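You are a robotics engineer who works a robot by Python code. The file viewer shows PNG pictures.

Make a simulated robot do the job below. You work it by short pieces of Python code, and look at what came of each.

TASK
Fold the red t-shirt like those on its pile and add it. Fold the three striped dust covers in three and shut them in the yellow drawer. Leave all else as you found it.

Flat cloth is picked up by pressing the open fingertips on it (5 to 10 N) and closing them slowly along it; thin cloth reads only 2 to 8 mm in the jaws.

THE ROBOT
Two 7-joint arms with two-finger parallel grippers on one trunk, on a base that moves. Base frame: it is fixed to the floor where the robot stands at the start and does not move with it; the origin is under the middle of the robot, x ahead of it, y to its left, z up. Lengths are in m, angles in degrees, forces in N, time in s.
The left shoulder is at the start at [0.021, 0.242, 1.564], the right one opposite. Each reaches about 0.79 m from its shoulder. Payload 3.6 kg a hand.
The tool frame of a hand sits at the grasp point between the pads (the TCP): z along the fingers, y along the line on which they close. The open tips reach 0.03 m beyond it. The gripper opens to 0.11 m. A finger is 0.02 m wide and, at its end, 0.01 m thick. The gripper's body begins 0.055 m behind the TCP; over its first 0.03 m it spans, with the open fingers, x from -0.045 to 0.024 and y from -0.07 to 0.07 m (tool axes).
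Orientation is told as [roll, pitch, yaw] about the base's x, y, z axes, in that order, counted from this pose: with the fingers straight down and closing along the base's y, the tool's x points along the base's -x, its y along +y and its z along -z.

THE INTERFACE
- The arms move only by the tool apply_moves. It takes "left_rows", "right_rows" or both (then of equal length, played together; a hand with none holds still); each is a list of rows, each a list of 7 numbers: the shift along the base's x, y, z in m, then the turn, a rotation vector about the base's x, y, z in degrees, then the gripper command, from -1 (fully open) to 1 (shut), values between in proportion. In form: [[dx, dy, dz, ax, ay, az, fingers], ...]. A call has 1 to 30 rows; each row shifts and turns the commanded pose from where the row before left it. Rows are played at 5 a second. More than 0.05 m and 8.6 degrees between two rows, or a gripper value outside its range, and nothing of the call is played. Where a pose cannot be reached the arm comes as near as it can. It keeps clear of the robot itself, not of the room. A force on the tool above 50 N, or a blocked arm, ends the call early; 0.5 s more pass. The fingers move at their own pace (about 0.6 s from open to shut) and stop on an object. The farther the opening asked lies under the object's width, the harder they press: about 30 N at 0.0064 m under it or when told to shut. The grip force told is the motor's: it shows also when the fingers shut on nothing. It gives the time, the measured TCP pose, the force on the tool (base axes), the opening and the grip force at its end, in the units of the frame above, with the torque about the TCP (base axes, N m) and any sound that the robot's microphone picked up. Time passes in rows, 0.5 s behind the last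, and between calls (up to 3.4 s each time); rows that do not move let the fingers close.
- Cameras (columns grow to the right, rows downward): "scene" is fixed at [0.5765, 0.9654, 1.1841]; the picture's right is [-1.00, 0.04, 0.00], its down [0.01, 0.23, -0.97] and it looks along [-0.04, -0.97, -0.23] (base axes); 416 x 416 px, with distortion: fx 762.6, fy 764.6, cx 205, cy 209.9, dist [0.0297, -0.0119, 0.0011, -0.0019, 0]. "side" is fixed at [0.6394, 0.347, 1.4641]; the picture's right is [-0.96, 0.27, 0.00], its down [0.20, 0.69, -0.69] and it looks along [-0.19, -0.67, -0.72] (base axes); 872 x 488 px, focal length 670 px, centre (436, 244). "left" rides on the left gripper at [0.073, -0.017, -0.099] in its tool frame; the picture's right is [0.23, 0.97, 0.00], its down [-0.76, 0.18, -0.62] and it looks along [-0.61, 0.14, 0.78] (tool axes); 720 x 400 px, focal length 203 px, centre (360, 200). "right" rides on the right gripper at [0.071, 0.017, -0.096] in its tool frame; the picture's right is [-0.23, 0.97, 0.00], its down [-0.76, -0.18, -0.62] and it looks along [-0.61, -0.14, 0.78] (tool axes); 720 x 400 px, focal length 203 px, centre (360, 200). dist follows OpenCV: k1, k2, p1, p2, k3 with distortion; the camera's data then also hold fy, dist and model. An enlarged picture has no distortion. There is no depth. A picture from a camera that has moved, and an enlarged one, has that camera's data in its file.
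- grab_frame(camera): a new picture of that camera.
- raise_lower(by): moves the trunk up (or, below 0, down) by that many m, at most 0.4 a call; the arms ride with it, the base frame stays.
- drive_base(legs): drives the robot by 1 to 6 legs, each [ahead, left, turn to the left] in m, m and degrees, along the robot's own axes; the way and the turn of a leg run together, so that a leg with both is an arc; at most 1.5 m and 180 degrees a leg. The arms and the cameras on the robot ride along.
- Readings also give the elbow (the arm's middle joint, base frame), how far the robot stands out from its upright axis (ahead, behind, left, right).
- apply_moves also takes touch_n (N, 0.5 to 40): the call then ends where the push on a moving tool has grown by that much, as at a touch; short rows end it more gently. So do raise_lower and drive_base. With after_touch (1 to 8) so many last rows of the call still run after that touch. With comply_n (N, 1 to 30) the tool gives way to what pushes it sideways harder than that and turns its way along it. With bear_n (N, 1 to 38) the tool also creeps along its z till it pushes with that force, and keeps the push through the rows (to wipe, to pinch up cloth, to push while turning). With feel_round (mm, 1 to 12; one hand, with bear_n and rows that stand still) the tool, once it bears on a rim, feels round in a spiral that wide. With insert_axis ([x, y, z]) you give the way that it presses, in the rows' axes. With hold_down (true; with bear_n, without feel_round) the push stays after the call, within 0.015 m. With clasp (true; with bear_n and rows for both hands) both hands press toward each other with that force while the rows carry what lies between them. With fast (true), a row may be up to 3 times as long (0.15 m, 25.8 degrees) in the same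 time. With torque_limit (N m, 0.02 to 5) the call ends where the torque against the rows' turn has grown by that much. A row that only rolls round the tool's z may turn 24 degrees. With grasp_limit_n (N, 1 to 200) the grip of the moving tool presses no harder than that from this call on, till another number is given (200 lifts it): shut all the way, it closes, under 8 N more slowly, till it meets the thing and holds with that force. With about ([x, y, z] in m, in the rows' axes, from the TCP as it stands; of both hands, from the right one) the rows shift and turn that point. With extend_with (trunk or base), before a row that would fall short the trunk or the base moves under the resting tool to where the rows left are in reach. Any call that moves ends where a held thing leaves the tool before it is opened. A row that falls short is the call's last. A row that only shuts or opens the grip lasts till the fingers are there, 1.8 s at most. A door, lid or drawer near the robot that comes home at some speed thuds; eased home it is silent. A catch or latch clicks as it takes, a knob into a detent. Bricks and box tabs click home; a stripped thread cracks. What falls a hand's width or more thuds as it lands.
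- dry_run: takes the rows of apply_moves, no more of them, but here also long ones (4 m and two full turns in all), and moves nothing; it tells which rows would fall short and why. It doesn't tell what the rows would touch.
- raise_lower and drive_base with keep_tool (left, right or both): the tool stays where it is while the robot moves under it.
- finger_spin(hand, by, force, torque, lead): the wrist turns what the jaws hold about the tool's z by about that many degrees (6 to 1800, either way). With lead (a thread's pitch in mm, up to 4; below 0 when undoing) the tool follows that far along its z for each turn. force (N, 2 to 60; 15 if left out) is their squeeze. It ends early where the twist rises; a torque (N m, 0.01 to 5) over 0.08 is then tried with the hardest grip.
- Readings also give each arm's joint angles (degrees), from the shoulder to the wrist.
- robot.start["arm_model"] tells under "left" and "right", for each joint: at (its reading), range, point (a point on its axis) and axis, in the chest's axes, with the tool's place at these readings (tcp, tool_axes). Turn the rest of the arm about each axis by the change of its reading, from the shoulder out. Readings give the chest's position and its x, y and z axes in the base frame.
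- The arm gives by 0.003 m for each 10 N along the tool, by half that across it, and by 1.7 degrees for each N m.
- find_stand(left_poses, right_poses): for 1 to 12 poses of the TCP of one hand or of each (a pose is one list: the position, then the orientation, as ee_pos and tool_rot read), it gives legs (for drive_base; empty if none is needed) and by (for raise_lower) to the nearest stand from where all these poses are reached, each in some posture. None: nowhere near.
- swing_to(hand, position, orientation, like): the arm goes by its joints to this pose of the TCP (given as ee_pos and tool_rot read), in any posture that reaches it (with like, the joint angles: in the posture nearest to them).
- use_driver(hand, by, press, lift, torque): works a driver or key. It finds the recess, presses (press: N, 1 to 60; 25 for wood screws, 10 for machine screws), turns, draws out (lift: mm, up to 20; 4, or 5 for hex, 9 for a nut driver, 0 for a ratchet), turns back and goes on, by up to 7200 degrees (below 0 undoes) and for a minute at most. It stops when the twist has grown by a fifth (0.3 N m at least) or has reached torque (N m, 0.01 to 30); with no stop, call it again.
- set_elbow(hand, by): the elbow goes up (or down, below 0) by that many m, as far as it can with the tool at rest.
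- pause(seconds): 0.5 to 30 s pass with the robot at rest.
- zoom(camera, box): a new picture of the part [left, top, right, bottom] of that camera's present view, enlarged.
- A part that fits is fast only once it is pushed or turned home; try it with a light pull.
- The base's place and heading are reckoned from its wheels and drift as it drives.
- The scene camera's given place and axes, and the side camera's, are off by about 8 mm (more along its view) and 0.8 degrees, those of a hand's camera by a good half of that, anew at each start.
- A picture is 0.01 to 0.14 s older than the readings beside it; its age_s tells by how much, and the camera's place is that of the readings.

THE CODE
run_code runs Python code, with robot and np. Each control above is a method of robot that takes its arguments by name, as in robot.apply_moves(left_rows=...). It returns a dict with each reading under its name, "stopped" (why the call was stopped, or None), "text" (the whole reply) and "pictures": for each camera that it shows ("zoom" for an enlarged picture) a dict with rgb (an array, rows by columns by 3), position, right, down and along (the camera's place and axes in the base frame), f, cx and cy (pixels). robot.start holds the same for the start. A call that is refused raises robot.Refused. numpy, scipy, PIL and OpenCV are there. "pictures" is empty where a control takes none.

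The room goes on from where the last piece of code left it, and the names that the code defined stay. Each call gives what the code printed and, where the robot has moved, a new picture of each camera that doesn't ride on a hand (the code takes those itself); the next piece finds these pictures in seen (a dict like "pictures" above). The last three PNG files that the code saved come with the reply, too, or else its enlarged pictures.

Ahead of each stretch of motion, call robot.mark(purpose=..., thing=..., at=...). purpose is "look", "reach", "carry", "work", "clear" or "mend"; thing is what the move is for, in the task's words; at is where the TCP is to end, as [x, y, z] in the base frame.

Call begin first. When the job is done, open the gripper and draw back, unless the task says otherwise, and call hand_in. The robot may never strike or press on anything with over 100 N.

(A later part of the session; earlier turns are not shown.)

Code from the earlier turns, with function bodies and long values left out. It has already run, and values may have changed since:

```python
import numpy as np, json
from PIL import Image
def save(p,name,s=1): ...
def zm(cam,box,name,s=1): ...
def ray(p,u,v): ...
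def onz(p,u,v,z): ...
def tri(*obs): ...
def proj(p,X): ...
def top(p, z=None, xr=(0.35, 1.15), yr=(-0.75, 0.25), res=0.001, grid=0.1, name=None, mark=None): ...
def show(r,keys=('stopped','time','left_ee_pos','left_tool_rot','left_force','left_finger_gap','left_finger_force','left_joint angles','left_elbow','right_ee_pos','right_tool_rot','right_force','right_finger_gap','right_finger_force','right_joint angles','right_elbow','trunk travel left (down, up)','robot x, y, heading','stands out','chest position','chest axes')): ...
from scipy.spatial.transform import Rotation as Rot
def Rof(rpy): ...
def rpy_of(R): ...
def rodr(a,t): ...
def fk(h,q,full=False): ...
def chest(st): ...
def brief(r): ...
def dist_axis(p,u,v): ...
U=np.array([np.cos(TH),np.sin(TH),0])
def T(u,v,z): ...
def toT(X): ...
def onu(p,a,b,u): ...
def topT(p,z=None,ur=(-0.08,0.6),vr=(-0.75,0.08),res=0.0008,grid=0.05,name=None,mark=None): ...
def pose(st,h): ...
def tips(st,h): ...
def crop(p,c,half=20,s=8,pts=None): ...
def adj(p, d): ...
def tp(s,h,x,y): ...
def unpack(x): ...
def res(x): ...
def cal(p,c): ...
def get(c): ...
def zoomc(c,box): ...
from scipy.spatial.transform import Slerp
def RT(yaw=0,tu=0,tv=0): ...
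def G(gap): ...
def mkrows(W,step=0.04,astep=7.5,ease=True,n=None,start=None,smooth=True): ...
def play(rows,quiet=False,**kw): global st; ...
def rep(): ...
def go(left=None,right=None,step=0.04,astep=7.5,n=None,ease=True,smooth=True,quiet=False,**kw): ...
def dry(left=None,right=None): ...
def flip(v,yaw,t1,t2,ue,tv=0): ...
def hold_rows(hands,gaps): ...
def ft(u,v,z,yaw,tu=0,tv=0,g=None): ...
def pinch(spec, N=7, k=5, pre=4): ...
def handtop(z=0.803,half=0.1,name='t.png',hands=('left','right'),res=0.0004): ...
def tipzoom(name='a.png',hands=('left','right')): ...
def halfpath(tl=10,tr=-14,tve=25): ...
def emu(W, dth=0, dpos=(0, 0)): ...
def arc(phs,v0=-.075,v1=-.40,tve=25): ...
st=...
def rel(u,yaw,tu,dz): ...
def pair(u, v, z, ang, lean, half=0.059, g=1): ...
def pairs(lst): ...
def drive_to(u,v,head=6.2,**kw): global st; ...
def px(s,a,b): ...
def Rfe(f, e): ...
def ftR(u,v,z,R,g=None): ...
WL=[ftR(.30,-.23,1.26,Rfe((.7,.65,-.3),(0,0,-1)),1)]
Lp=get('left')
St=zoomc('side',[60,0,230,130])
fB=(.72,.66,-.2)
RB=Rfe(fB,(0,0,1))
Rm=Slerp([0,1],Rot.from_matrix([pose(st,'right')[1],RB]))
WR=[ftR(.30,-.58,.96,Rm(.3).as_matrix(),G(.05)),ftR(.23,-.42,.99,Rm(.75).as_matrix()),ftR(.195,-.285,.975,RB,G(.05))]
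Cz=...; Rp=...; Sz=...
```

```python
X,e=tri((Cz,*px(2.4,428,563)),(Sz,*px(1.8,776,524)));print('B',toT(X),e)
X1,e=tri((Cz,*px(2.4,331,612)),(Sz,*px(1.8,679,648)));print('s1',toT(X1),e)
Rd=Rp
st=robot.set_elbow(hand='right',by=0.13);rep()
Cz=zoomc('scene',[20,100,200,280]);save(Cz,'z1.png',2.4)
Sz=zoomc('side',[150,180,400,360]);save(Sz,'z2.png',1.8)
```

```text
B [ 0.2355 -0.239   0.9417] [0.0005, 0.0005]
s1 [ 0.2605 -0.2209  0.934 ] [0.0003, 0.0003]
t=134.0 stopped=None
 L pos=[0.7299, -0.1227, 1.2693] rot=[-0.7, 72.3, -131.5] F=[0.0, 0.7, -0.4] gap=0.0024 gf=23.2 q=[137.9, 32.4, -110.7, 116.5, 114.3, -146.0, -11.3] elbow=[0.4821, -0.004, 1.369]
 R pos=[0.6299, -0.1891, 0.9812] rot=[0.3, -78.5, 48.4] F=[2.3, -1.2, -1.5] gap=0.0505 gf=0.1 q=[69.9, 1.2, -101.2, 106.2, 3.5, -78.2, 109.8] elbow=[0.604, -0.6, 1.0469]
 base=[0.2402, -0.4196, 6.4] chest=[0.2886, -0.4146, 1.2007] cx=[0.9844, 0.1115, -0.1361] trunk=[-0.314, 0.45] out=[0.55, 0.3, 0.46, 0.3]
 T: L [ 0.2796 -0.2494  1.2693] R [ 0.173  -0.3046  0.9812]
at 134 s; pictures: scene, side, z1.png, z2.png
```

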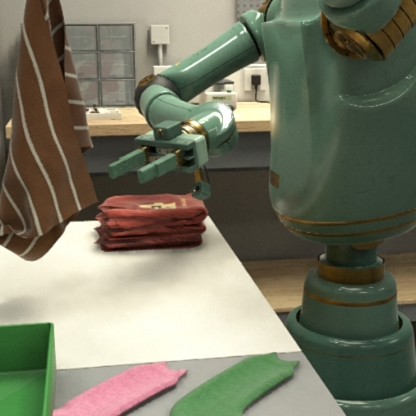

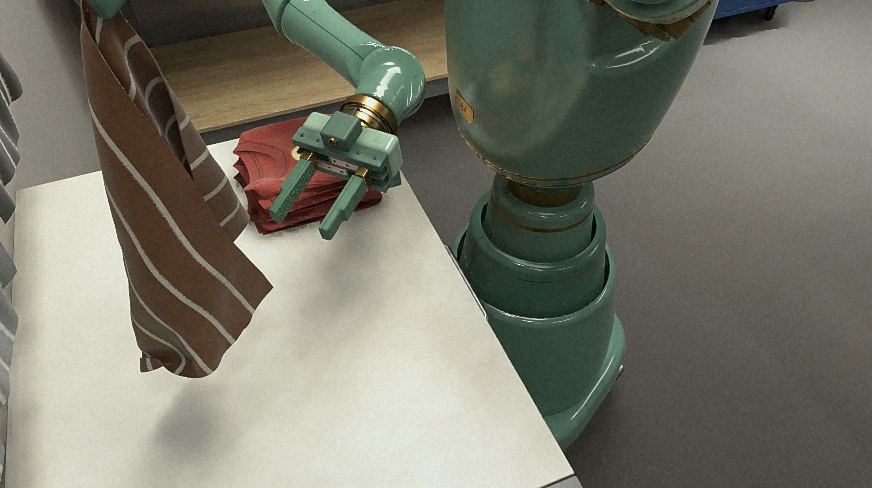

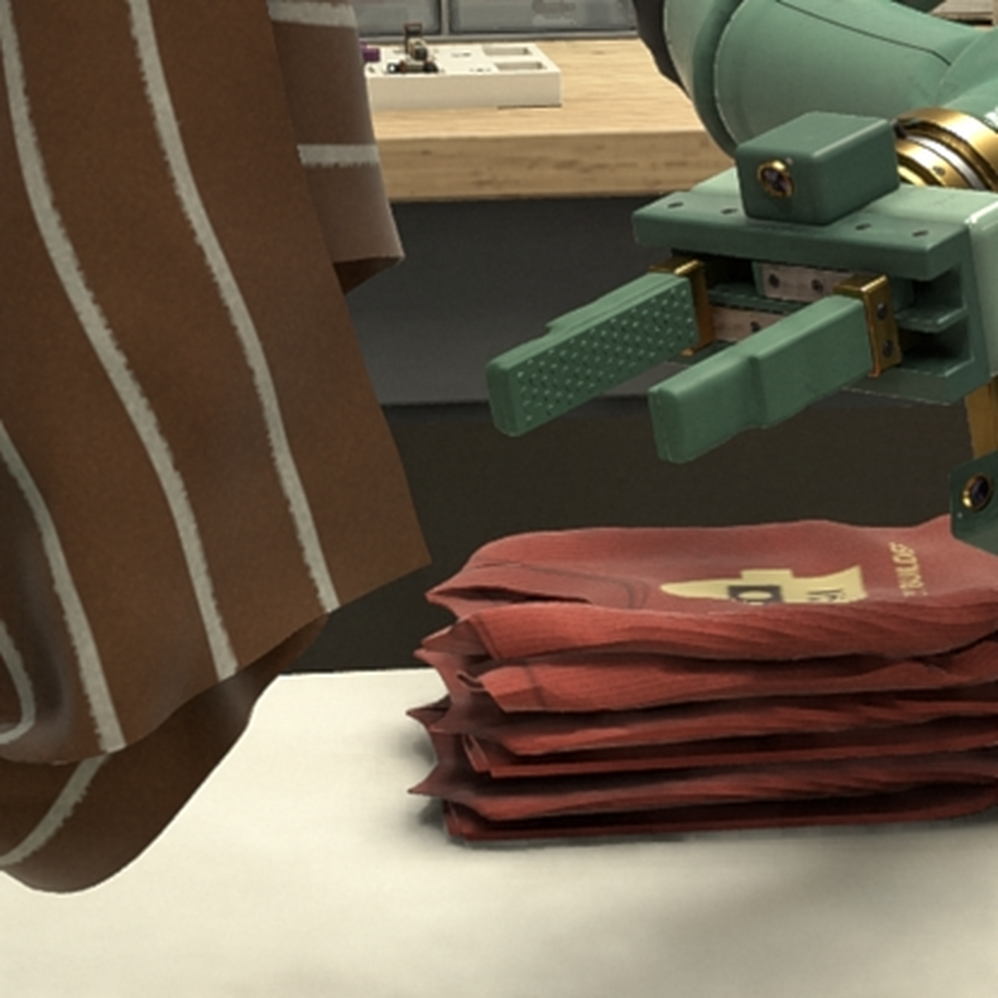

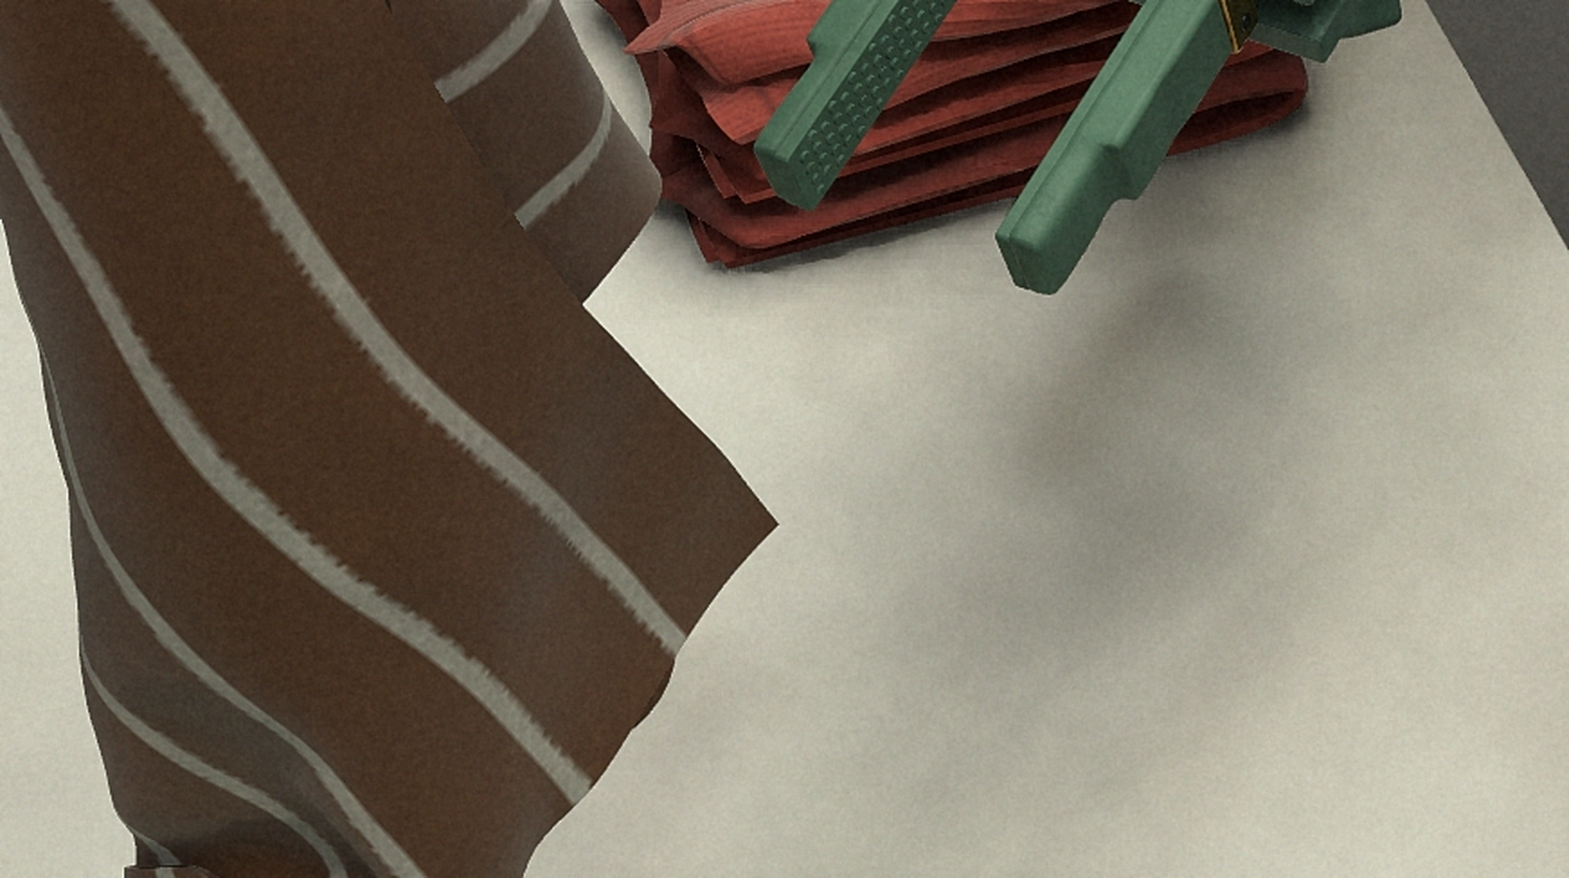

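```python
RB=Rfe((.77,.60,-.22),(0,0,1))
WR=[ftR(.226,-.249,.957,RB,G(.044)),ftR(.2576,-.223,.948,RB,G(.036))]
if 'every row' in dry(right=WR):
    go(right=WR,step=0.02,quiet=True)
    play(hold_rows(('right',),[0.016,0,0]))
    Cz=zoomc('scene',[20,100,200,280]);save(Cz,'z1.png',2.4)
    Sz=zoomc('side',[150,180,400,360]);save(Sz,'z2.png',1.8)
```

```text
every row is in reach
t=137.5 stopped=None
 L pos=[0.7298, -0.1226, 1.269] rot=[-0.7, 72.2, -131.5] F=[0.2, 0.7, -0.3] gap=0.0024 gf=23.3 q=[137.9, 32.4, -110.7, 116.5, 114.3, -145.9, -11.3] elbow=[0.4821, -0.004, 1.369]
 R pos=[0.6836, -0.1196, 0.9541] rot=[-0.5, -77.0, 44.5] F=[2.2, -1.2, -1.5] gap=0.0019 gf=29.8 q=[70.4, -12.2, -101.1, 79.0, 2.4, -67.5, 111.1] elbow=[0.5848, -0.5291, 1.056]
 base=[0.2402, -0.4196, 6.4] chest=[0.2884, -0.4145, 1.2007] cx=[0.9844, 0.1116, -0.1359] trunk=[-0.314, 0.45] out=[0.55, 0.3, 0.46, 0.3]
  !! left_mean force: [0.21, 0.83, -0.31]
  !! right_mean force: [2.14, -1.28, -1.47]
  !! right joints allow a turn about the tool's z of: [100.0, -310.0]
 T: L [ 0.2795 -0.2492  1.269 ] R [ 0.2339 -0.2413  0.9541]
at 138 s; pictures: scene, side, z1.png, z2.png
```

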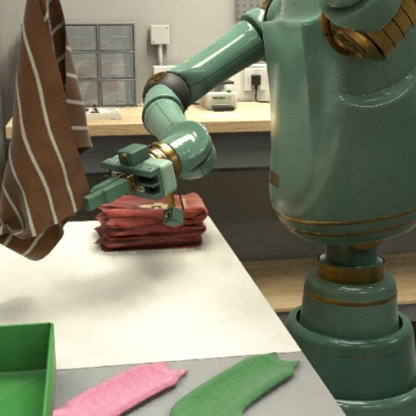

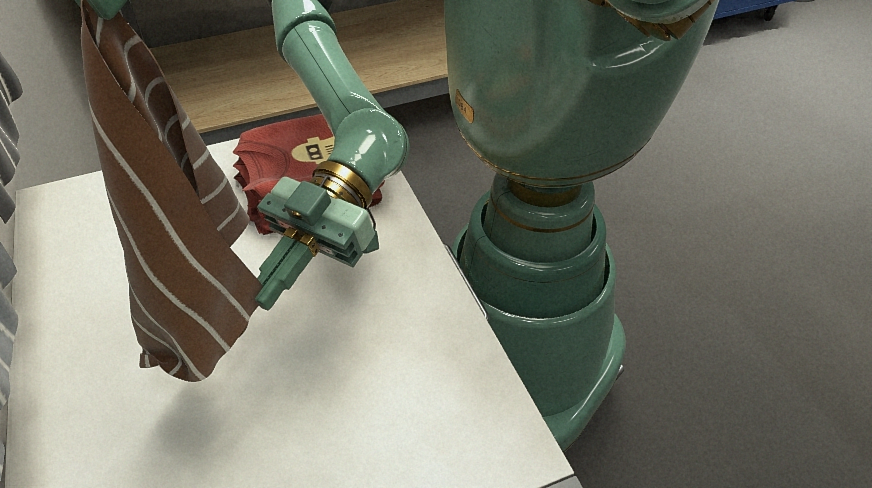

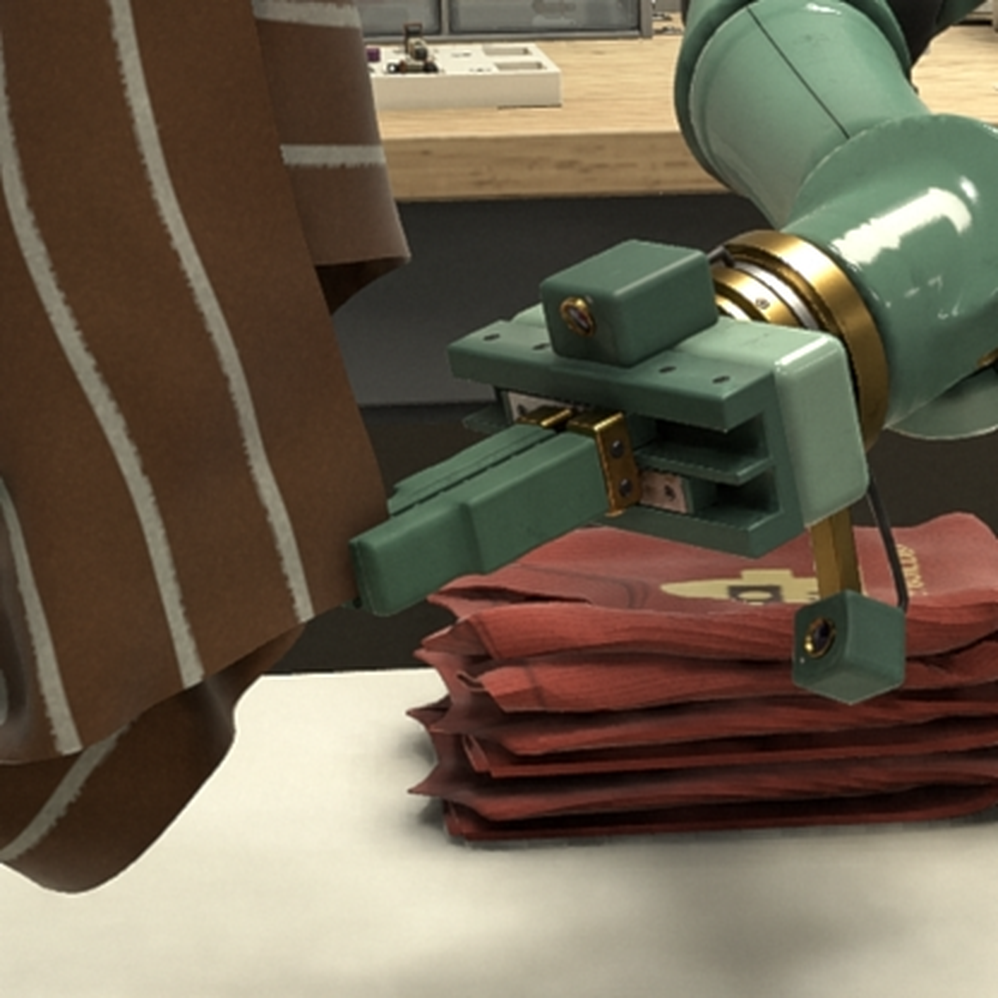

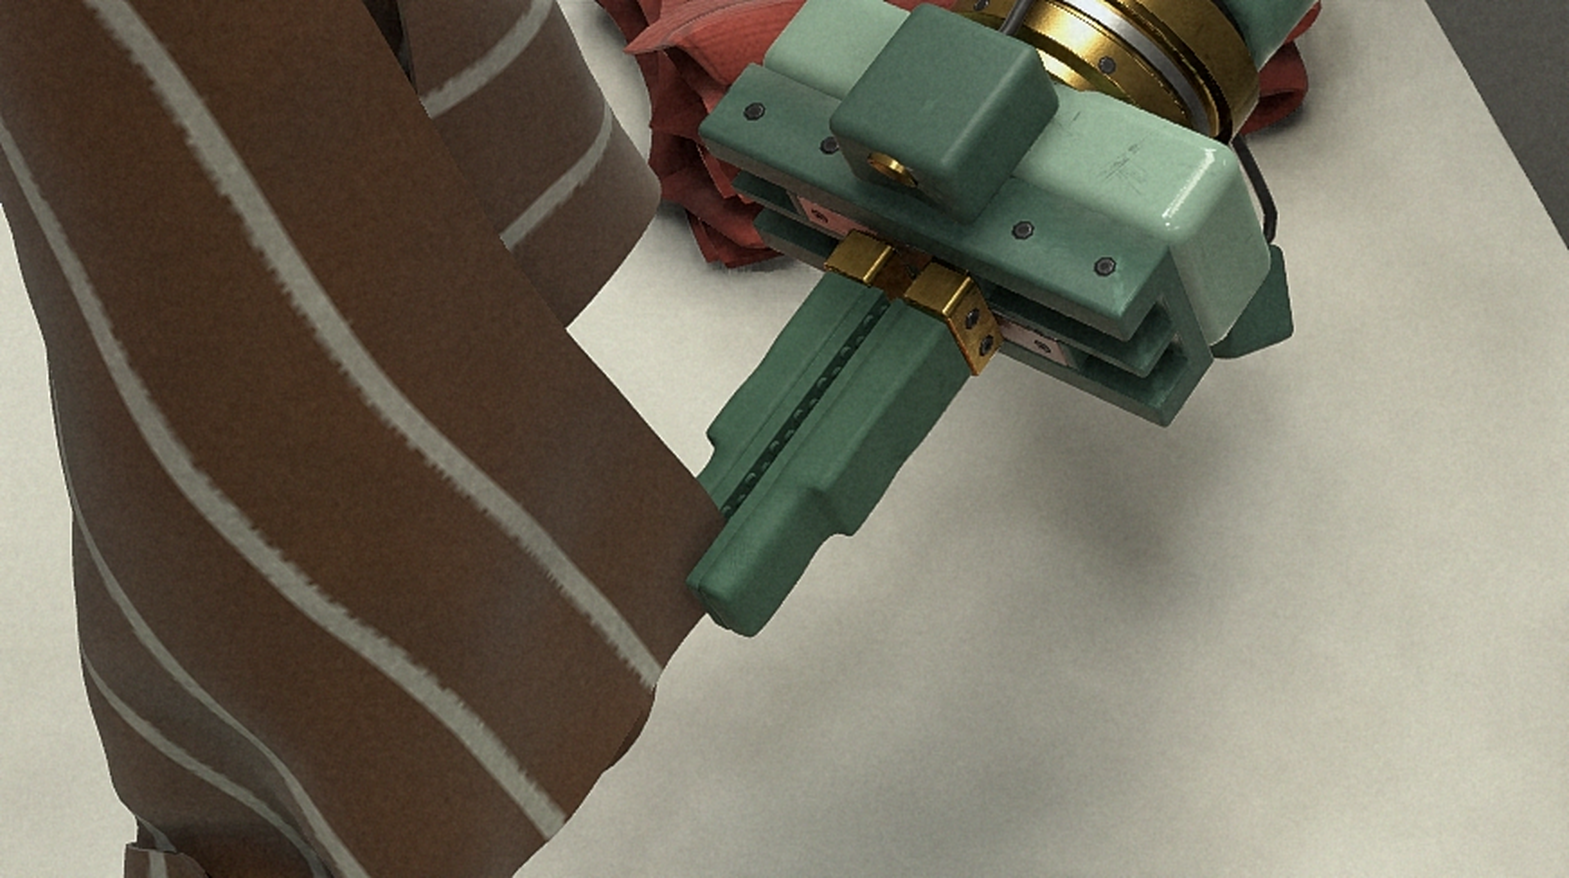

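```python
def tipT(h): p,R=pose(st,h);return toT(p+0.03*R[:,2])
print(tipT('left'),tipT('right'),np.linalg.norm(tipT('left')-tipT('right')))
WL=[ftR(.345,-.235,1.21,Rfe((.85,.35,-.4),(0,0,-1)),1),ftR(.372,-.24,1.15,Rfe((.8,.1,-.55),(0,0,-1)),1),ftR(.38,-.24,1.11,Rfe((.75,0,-.66),(0,0,-1)),1)]
WR=[ftR(.205,-.285,.975,Rfe((.72,.48,-.5),(0,0,1)),1),ftR(.14,-.35,1.04,Rfe((.55,.3,-.78),(0,0,1)),1),ftR(.112,-.385,1.11,Rfe((.33,.17,-.93),(.88,.47,0)),1)]
for a,b in zip(WL,WR): print(np.linalg.norm(a[0]+.03*a[1][:,2]-b[0]-.03*b[1][:,2]))
if 'every row' in dry(WL,WR):
    robot.mark(purpose='work',thing='brown striped dust cover',at=WR[-1][0].tolist())
    go(WL,WR,step=0.025,astep=6)
    zm('scene',[0,20,260,280],'z1.png',2.2)
    Lp=get('left');Rp=get('right');Image.fromarray(np.vstack([Lp['rgb'],Rp['rgb']])).resize((1296,1440)).save('h.png')
```

```text
[ 0.3004 -0.2298  1.2598] [ 0.257  -0.2234  0.9474] 0.31553996637596843
0.2780737312296866
0.27932776446318397
0.30471133881101303
every row is in reach
t=141.4 stopped=None
 L pos=[0.8055, -0.1049, 1.1296] rot=[0.1, 48.9, -173.6] F=[-1.2, 0.0, -0.6] gap=0.0025 gf=23.1 q=[107.0, 53.6, -91.1, 110.6, 77.9, -81.3, -92.8] elbow=[0.4591, 0.083, 1.2309]
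 R pos=[0.5687, -0.2816, 1.139] rot=[-0.4, -22.1, 34.5] F=[1.5, 0.1, -0.7] gap=0.0019 gf=29.9 q=[99.5, -5.2, -69.0, 110.1, 127.8, -137.2, 133.8] elbow=[0.6339, -0.5631, 1.2181]
 base=[0.2401, -0.4196, 6.4] chest=[0.2883, -0.4145, 1.2009] cx=[0.9844, 0.1116, -0.1358] trunk=[-0.314, 0.45] out=[0.63, 0.3, 0.54, 0.3]
  !! left joints allow a turn about the tool's z of: [80.0, -270.0]
  !! right joints allow a turn about the tool's z of: [100.0, -320.0]
 T: L [ 0.3567 -0.2398  1.1296] R [ 0.1022 -0.3899  1.139 ]
at 142 s; pictures: scene, side, z1.png, h.png
```

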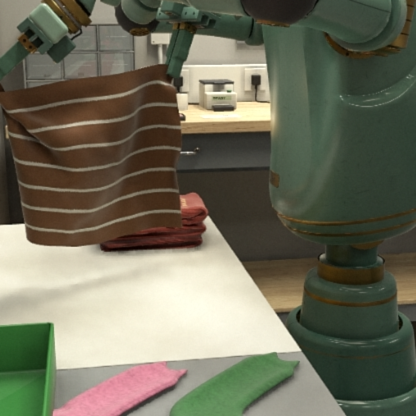

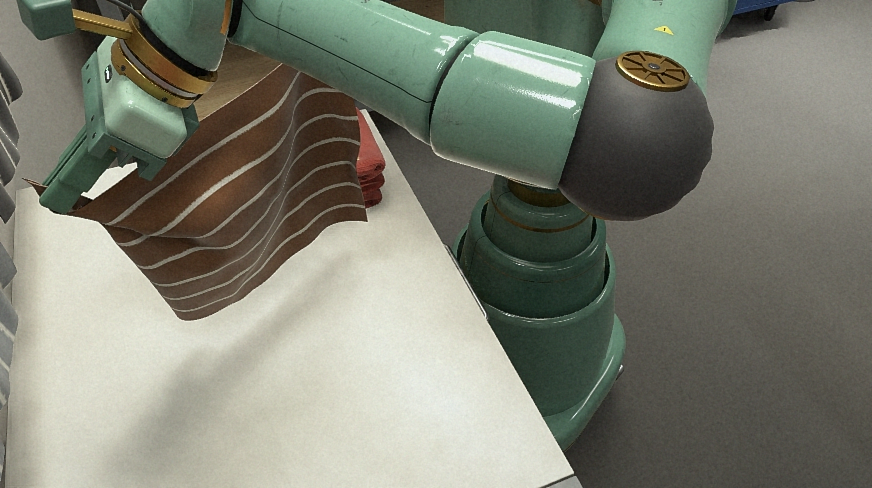

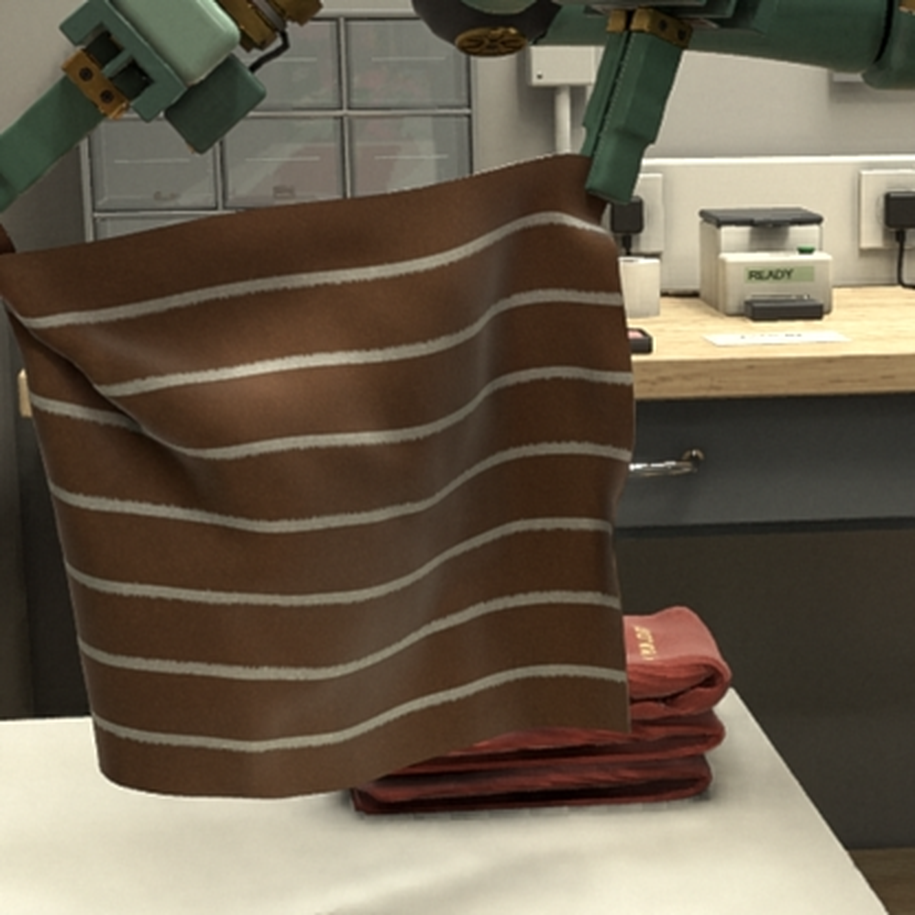

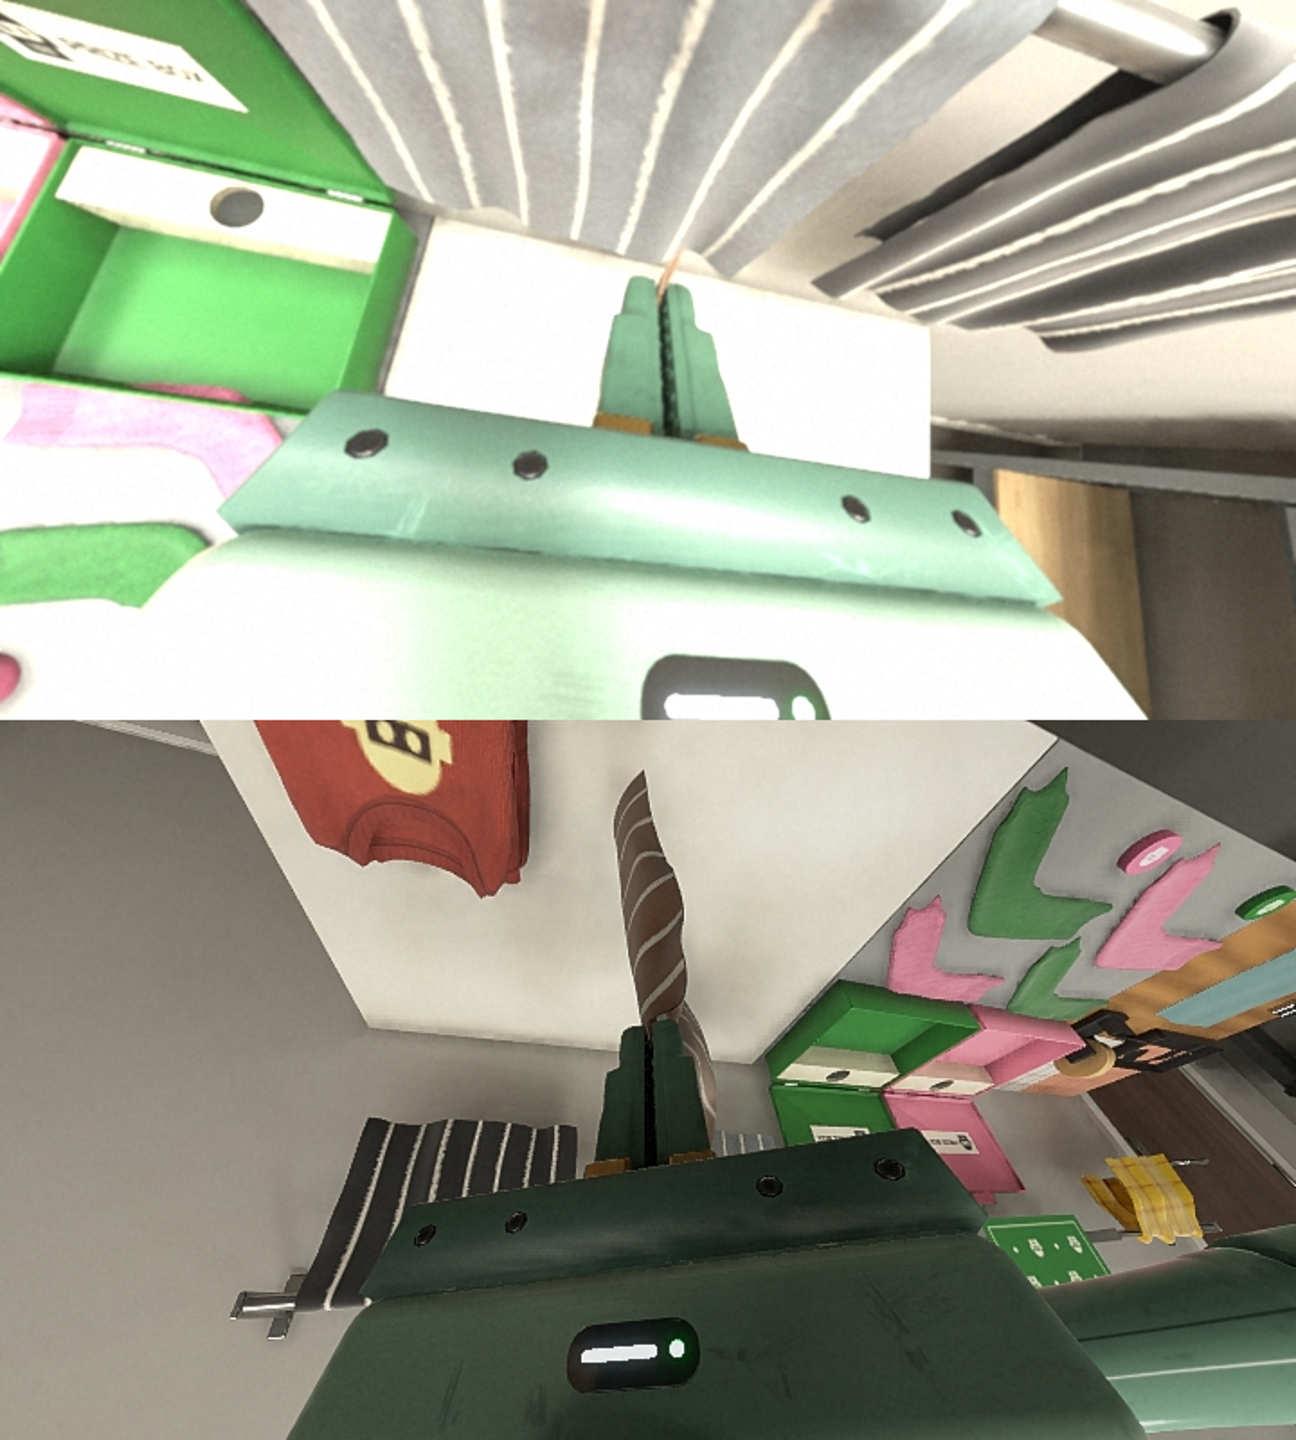

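```python
Sp=get('side');Cp=get('scene')
print('C',toT(tri((Sp,367,221),(Cp,181,227.5))[0]),'D',toT(tri((Sp,181,319),(Cp,30,241))[0]),'Atip',toT(onu(Sp,24,179,.40)[None].repeat(1,0)[0]*0+T(*onu(Sp,24,179,.40))))
print(tipT('left'),tipT('right'))
def layb(lst):
    WL=[];WR=[]
    for v,z,tv in lst:
        Rr=rodr(U,np.radians(tv))
        WL.append(ftR(.368,v,z+.002,Rr@Rfe((.68,0,-.73),(0,0,-1)),1));WR.append(ftR(.055,v,z,Rr@RT(0,8,0),1))
    return WL,WR
WL,WR=layb([(-.165,1.05,5),(-.20,1.005,8),(-.30,.915,12),(-.405,.812,15)])
b=toT(np.array(st['robot x, y, heading'][:2]+[0]))
for th,u,v in((-20,-.28,-.22),(-12,-.28,-.24),(-15,-.27,-.23)):
    print(th,u,v);dry(emu(WL,th,(u-b[0],v-b[1])),emu(WR,th,(u-b[0],v-b[1])))
```

```text
C [ 0.0992 -0.3737  0.8627] D [ 0.3369 -0.2936  0.8731] Atip [ 0.4    -0.2815  1.1048]
[ 0.3793 -0.2398  1.1099] [ 0.1122 -0.3848  1.1112]
-20 -0.28 -0.22
every row is in reach
-12 -0.28 -0.24
left hand would fall short: row 4 (row 4: joint 2 at its end (1 is at the shoulder); short by 0.022 m and 0.0 degrees; the last pose is in reach with the trunk moved by -0.25 m; with extend_with the robot looks for a place from which the rows are in reach)
-15 -0.27 -0.23
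left hand would fall short: row 4 (row 4: joint 2 at its end (1 is at the shoulder); short by 0.008 m and 0.0 degrees; the last pose is in reach with the trunk moved by -0.1 m; with extend_with the robot looks for a place from which the rows are in reach)
at 143 s; pictures: scene, side
```

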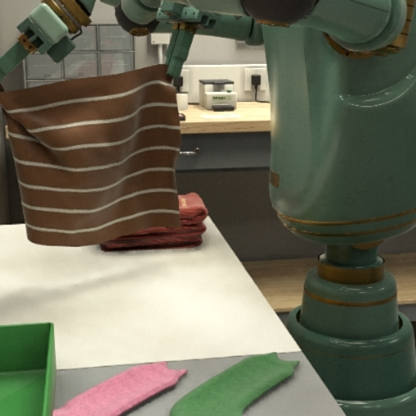

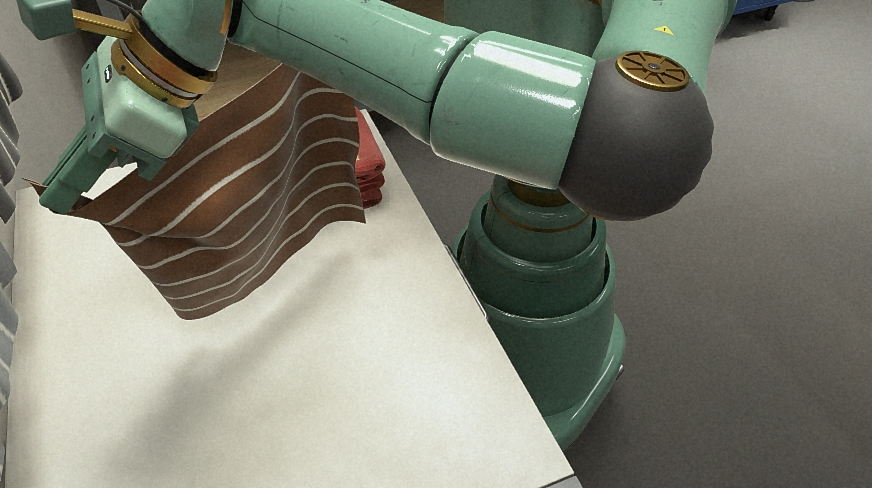

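```python
robot.mark(purpose='carry',thing='brown striped dust cover',at=T(.37,-.19,1.12).tolist())
drive_to(-.285,-.22,-13.8)
print(tipT('left'),tipT('right'))
WL,WR=layb([(-.165,1.075,3)])
if 'every row' in dry(WL,WR):
    go(WL,WR,step=0.025,astep=6)
zm('scene',[0,60,270,330],'z1.png',2.2)
Lp=get('left');Rp=get('right');Image.fromarray(np.vstack([Lp['rgb'],Rp['rgb']])).resize((1296,1440)).save('h.png')
```

```text
t=145.3 stopped=None
 L pos=[0.8043, -0.0512, 1.1295] rot=[0.1, 48.9, 166.4] F=[-1.0, 0.7, -0.3] gap=0.0025 gf=23.3 q=[107.0, 53.6, -91.1, 110.6, 77.9, -81.3, -92.8] elbow=[0.543, 0.2431, 1.231]
 R pos=[0.5213, -0.1362, 1.1385] rot=[-0.5, -22.1, 14.5] F=[1.2, -0.3, -0.9] gap=0.0019 gf=29.9 q=[99.5, -5.2, -69.1, 110.1, 127.8, -137.2, 133.8] elbow=[0.4871, -0.4239, 1.218]
 base=[0.1625, -0.1568, -13.6] chest=[0.2125, -0.1648, 1.2005] cx=[0.9632, -0.2322, -0.1355] trunk=[-0.314, 0.449] out=[0.63, 0.31, 0.54, 0.3]
 T: L [ 0.3613 -0.1863  1.1295] R [ 0.0708 -0.2402  1.1385]
 base T [-0.2882 -0.222   0.    ]
[ 0.3825 -0.194   1.1098] [ 0.082  -0.2389  1.1107]
every row is in reach
t=147.0 stopped=None
 L pos=[0.7879, -0.0341, 1.0993] rot=[-4.5, 43.2, -176.8] F=[-0.6, 0.5, 0.0] gap=0.0025 gf=23.4 q=[109.3, 47.4, -97.7, 110.0, 86.4, -103.0, -64.9] elbow=[0.558, 0.2151, 1.243]
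 R pos=[0.4935, -0.0662, 1.1047] rot=[3.0, -8.2, 5.7] F=[0.6, -0.2, -0.4] gap=0.0019 gf=30.1 q=[99.9, -17.1, -74.6, 95.0, 130.3, -127.5, 136.8] elbow=[0.4831, -0.358, 1.2189]
 base=[0.1625, -0.1573, -13.6] chest=[0.2117, -0.166, 1.2022] cx=[0.9635, -0.2316, -0.1339] trunk=[-0.314, 0.449] out=[0.61, 0.31, 0.52, 0.31]
  !! left joints allow a turn about the tool's z of: [100.0, -230.0]
  !! right joints allow a turn about the tool's z of: [90.0, -330.0]
 T: L [ 0.3468 -0.1675  1.0993] R [ 0.0507 -0.1677  1.1047]
at 147 s; pictures: scene, side, z1.png, h.png
```

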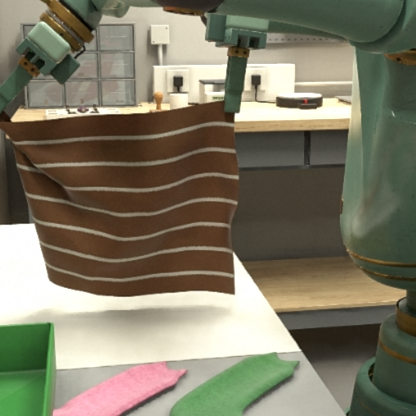

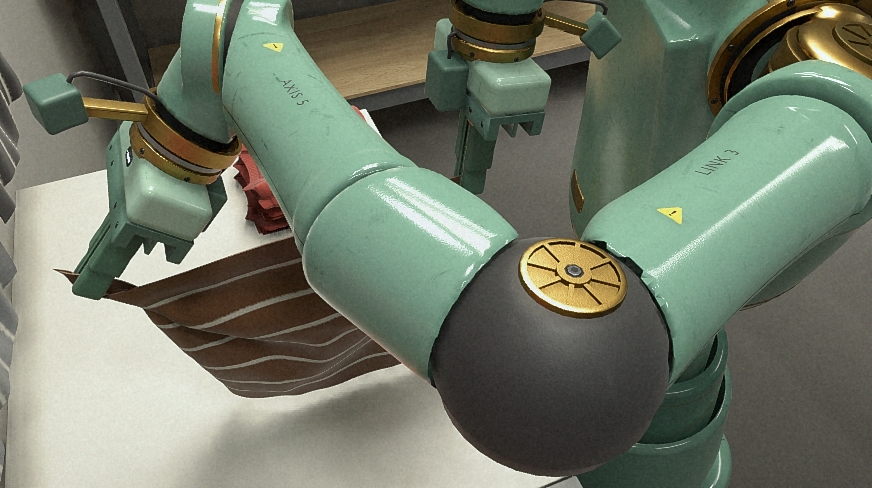

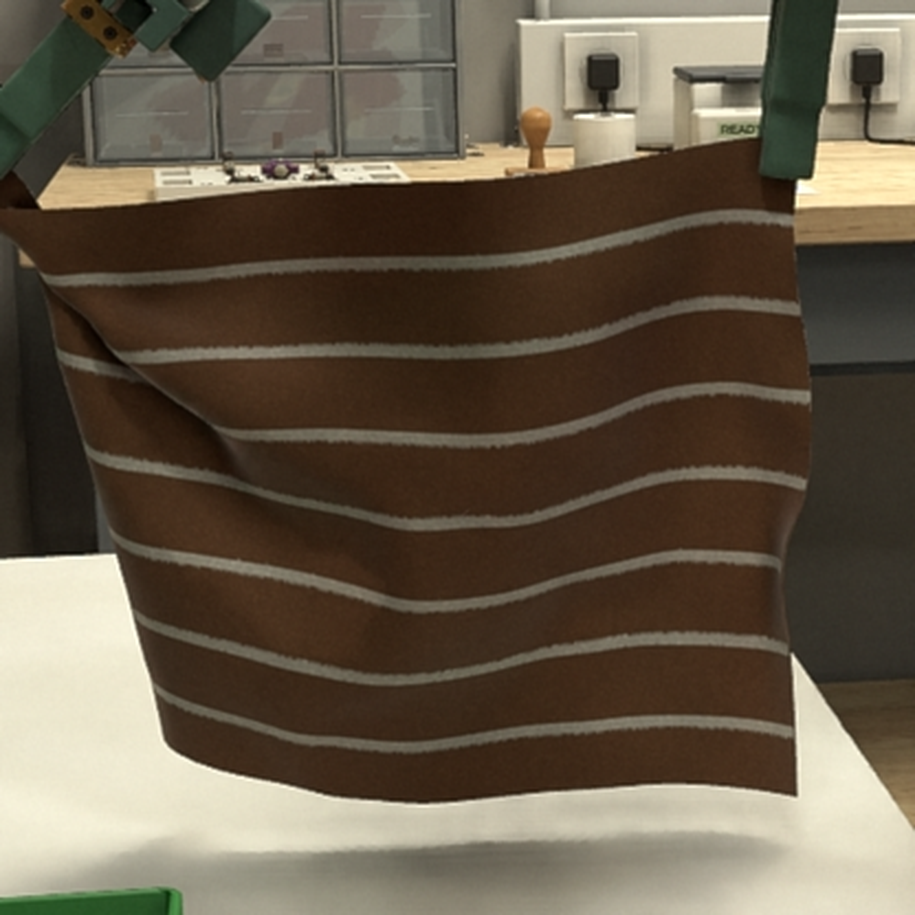

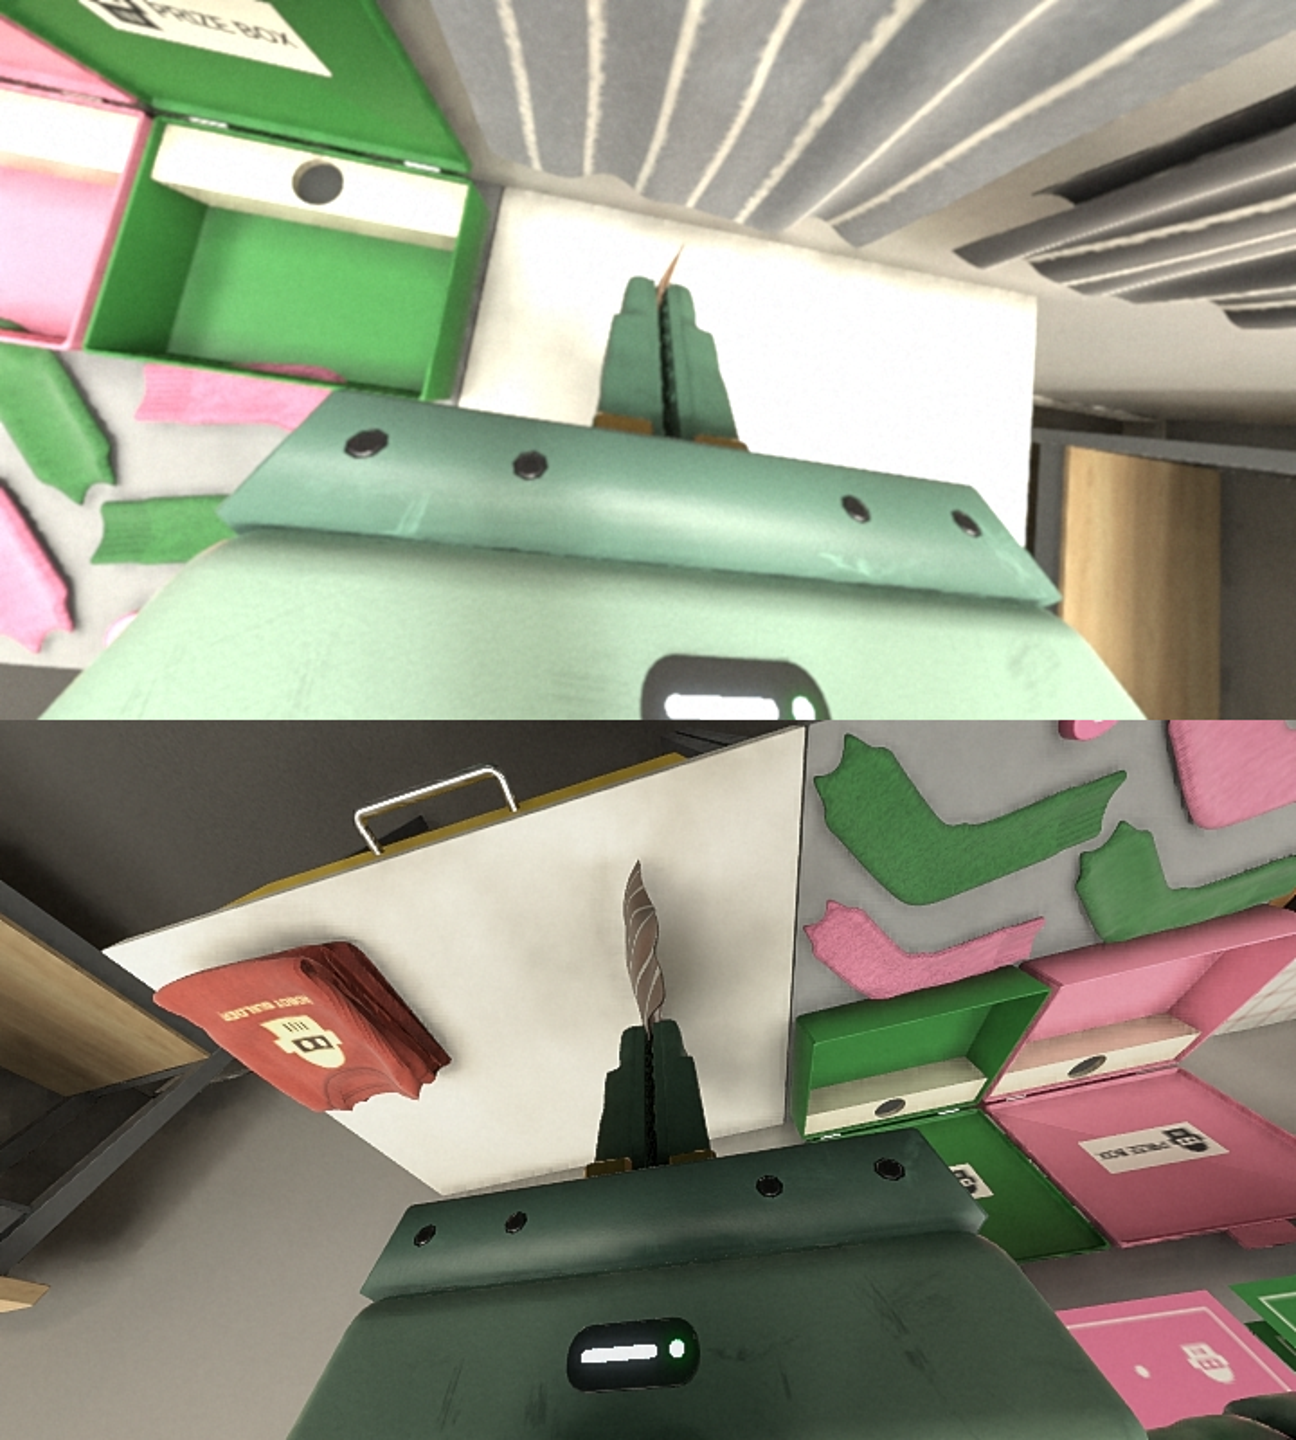

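```python
def layb(lst):
    WL=[];WR=[]
    for v,z,tv in lst:
        Rr=rodr(U,np.radians(tv))
        WL.append(ftR(.372,v,z+.003,Rr@Rfe((.68,0,-.73),(0,0,-1)),1));WR.append(ftR(.055,v,z,Rr@RT(0,8,0),1))
    return WL,WR
WL,WR=layb([(-.172,1.04,5),(-.215,1.015,8),(-.27,.965,11),(-.35,.885,14),(-.412,.815,15)])
if 'every row' in dry(WL,WR):
    robot.mark(purpose='work',thing='brown striped dust cover',at=WR[-1][0].tolist())
    go(WL,WR,step=0.022)
    Sp=get('side');topT(Sp,z=0.802,name='t1.png',ur=(-0.02,0.48),vr=(-0.5,-0.02),res=0.0005)
    zm('scene',[0,180,270,330],'z1.png',2.2)
```

```text
left hand would fall short: row 5 (row 5: joint 2 at its end (1 is at the shoulder); short by 0.008 m and 0.0 degrees; the last pose is in reach with the trunk moved by -0.2 m; with extend_with the robot looks for a place from which the rows are in reach)
at 148 s; pictures: scene, side
```

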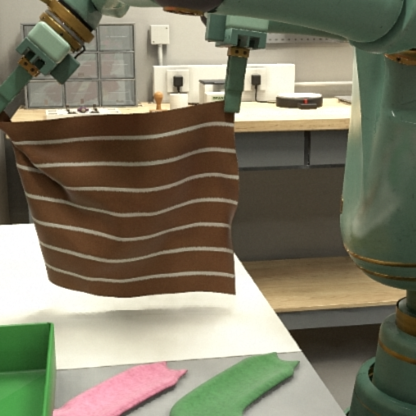

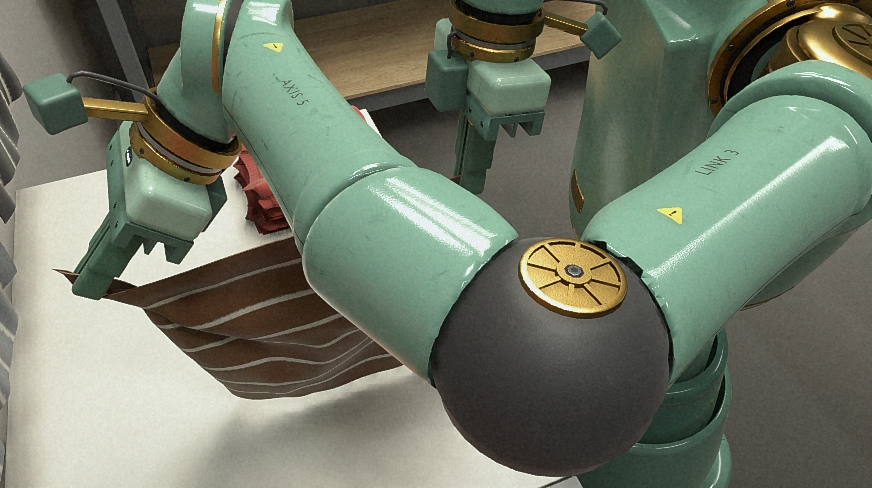

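```python
import inspect
rep()
```

```text
t=147.0 stopped=None
 L pos=[0.7879, -0.0341, 1.0993] rot=[-4.5, 43.2, -176.8] F=[-0.6, 0.5, 0.0] gap=0.0025 gf=23.4 q=[109.3, 47.4, -97.7, 110.0, 86.4, -103.0, -64.9] elbow=[0.558, 0.2151, 1.243]
 R pos=[0.4935, -0.0662, 1.1047] rot=[3.0, -8.2, 5.7] F=[0.6, -0.2, -0.4] gap=0.0019 gf=30.1 q=[99.9, -17.1, -74.6, 95.0, 130.3, -127.5, 136.8] elbow=[0.4831, -0.358, 1.2189]
 base=[0.1625, -0.1573, -13.6] chest=[0.2117, -0.166, 1.2022] cx=[0.9635, -0.2316, -0.1339] trunk=[-0.314, 0.449] out=[0.61, 0.31, 0.52, 0.31]
  !! left joints allow a turn about the tool's z of: [100.0, -230.0]
  !! right joints allow a turn about the tool's z of: [90.0, -330.0]
 T: L [ 0.3468 -0.1675  1.0993] R [ 0.0507 -0.1677  1.1047]
at 148 s; pictures: none, as the robot has not moved
```

```python
save(get('side'),'a.png',1.3);save(get('scene'),'b.png',2)
WL,WR=layb([(-.172,1.04,5),(-.215,1.015,7),(-.27,.965,8),(-.35,.885,9),(-.41,.815,9)])
dry(WL,WR)
```

```text
every row is in reach
at 148 s; pictures: scene, side, a.png, b.png
```

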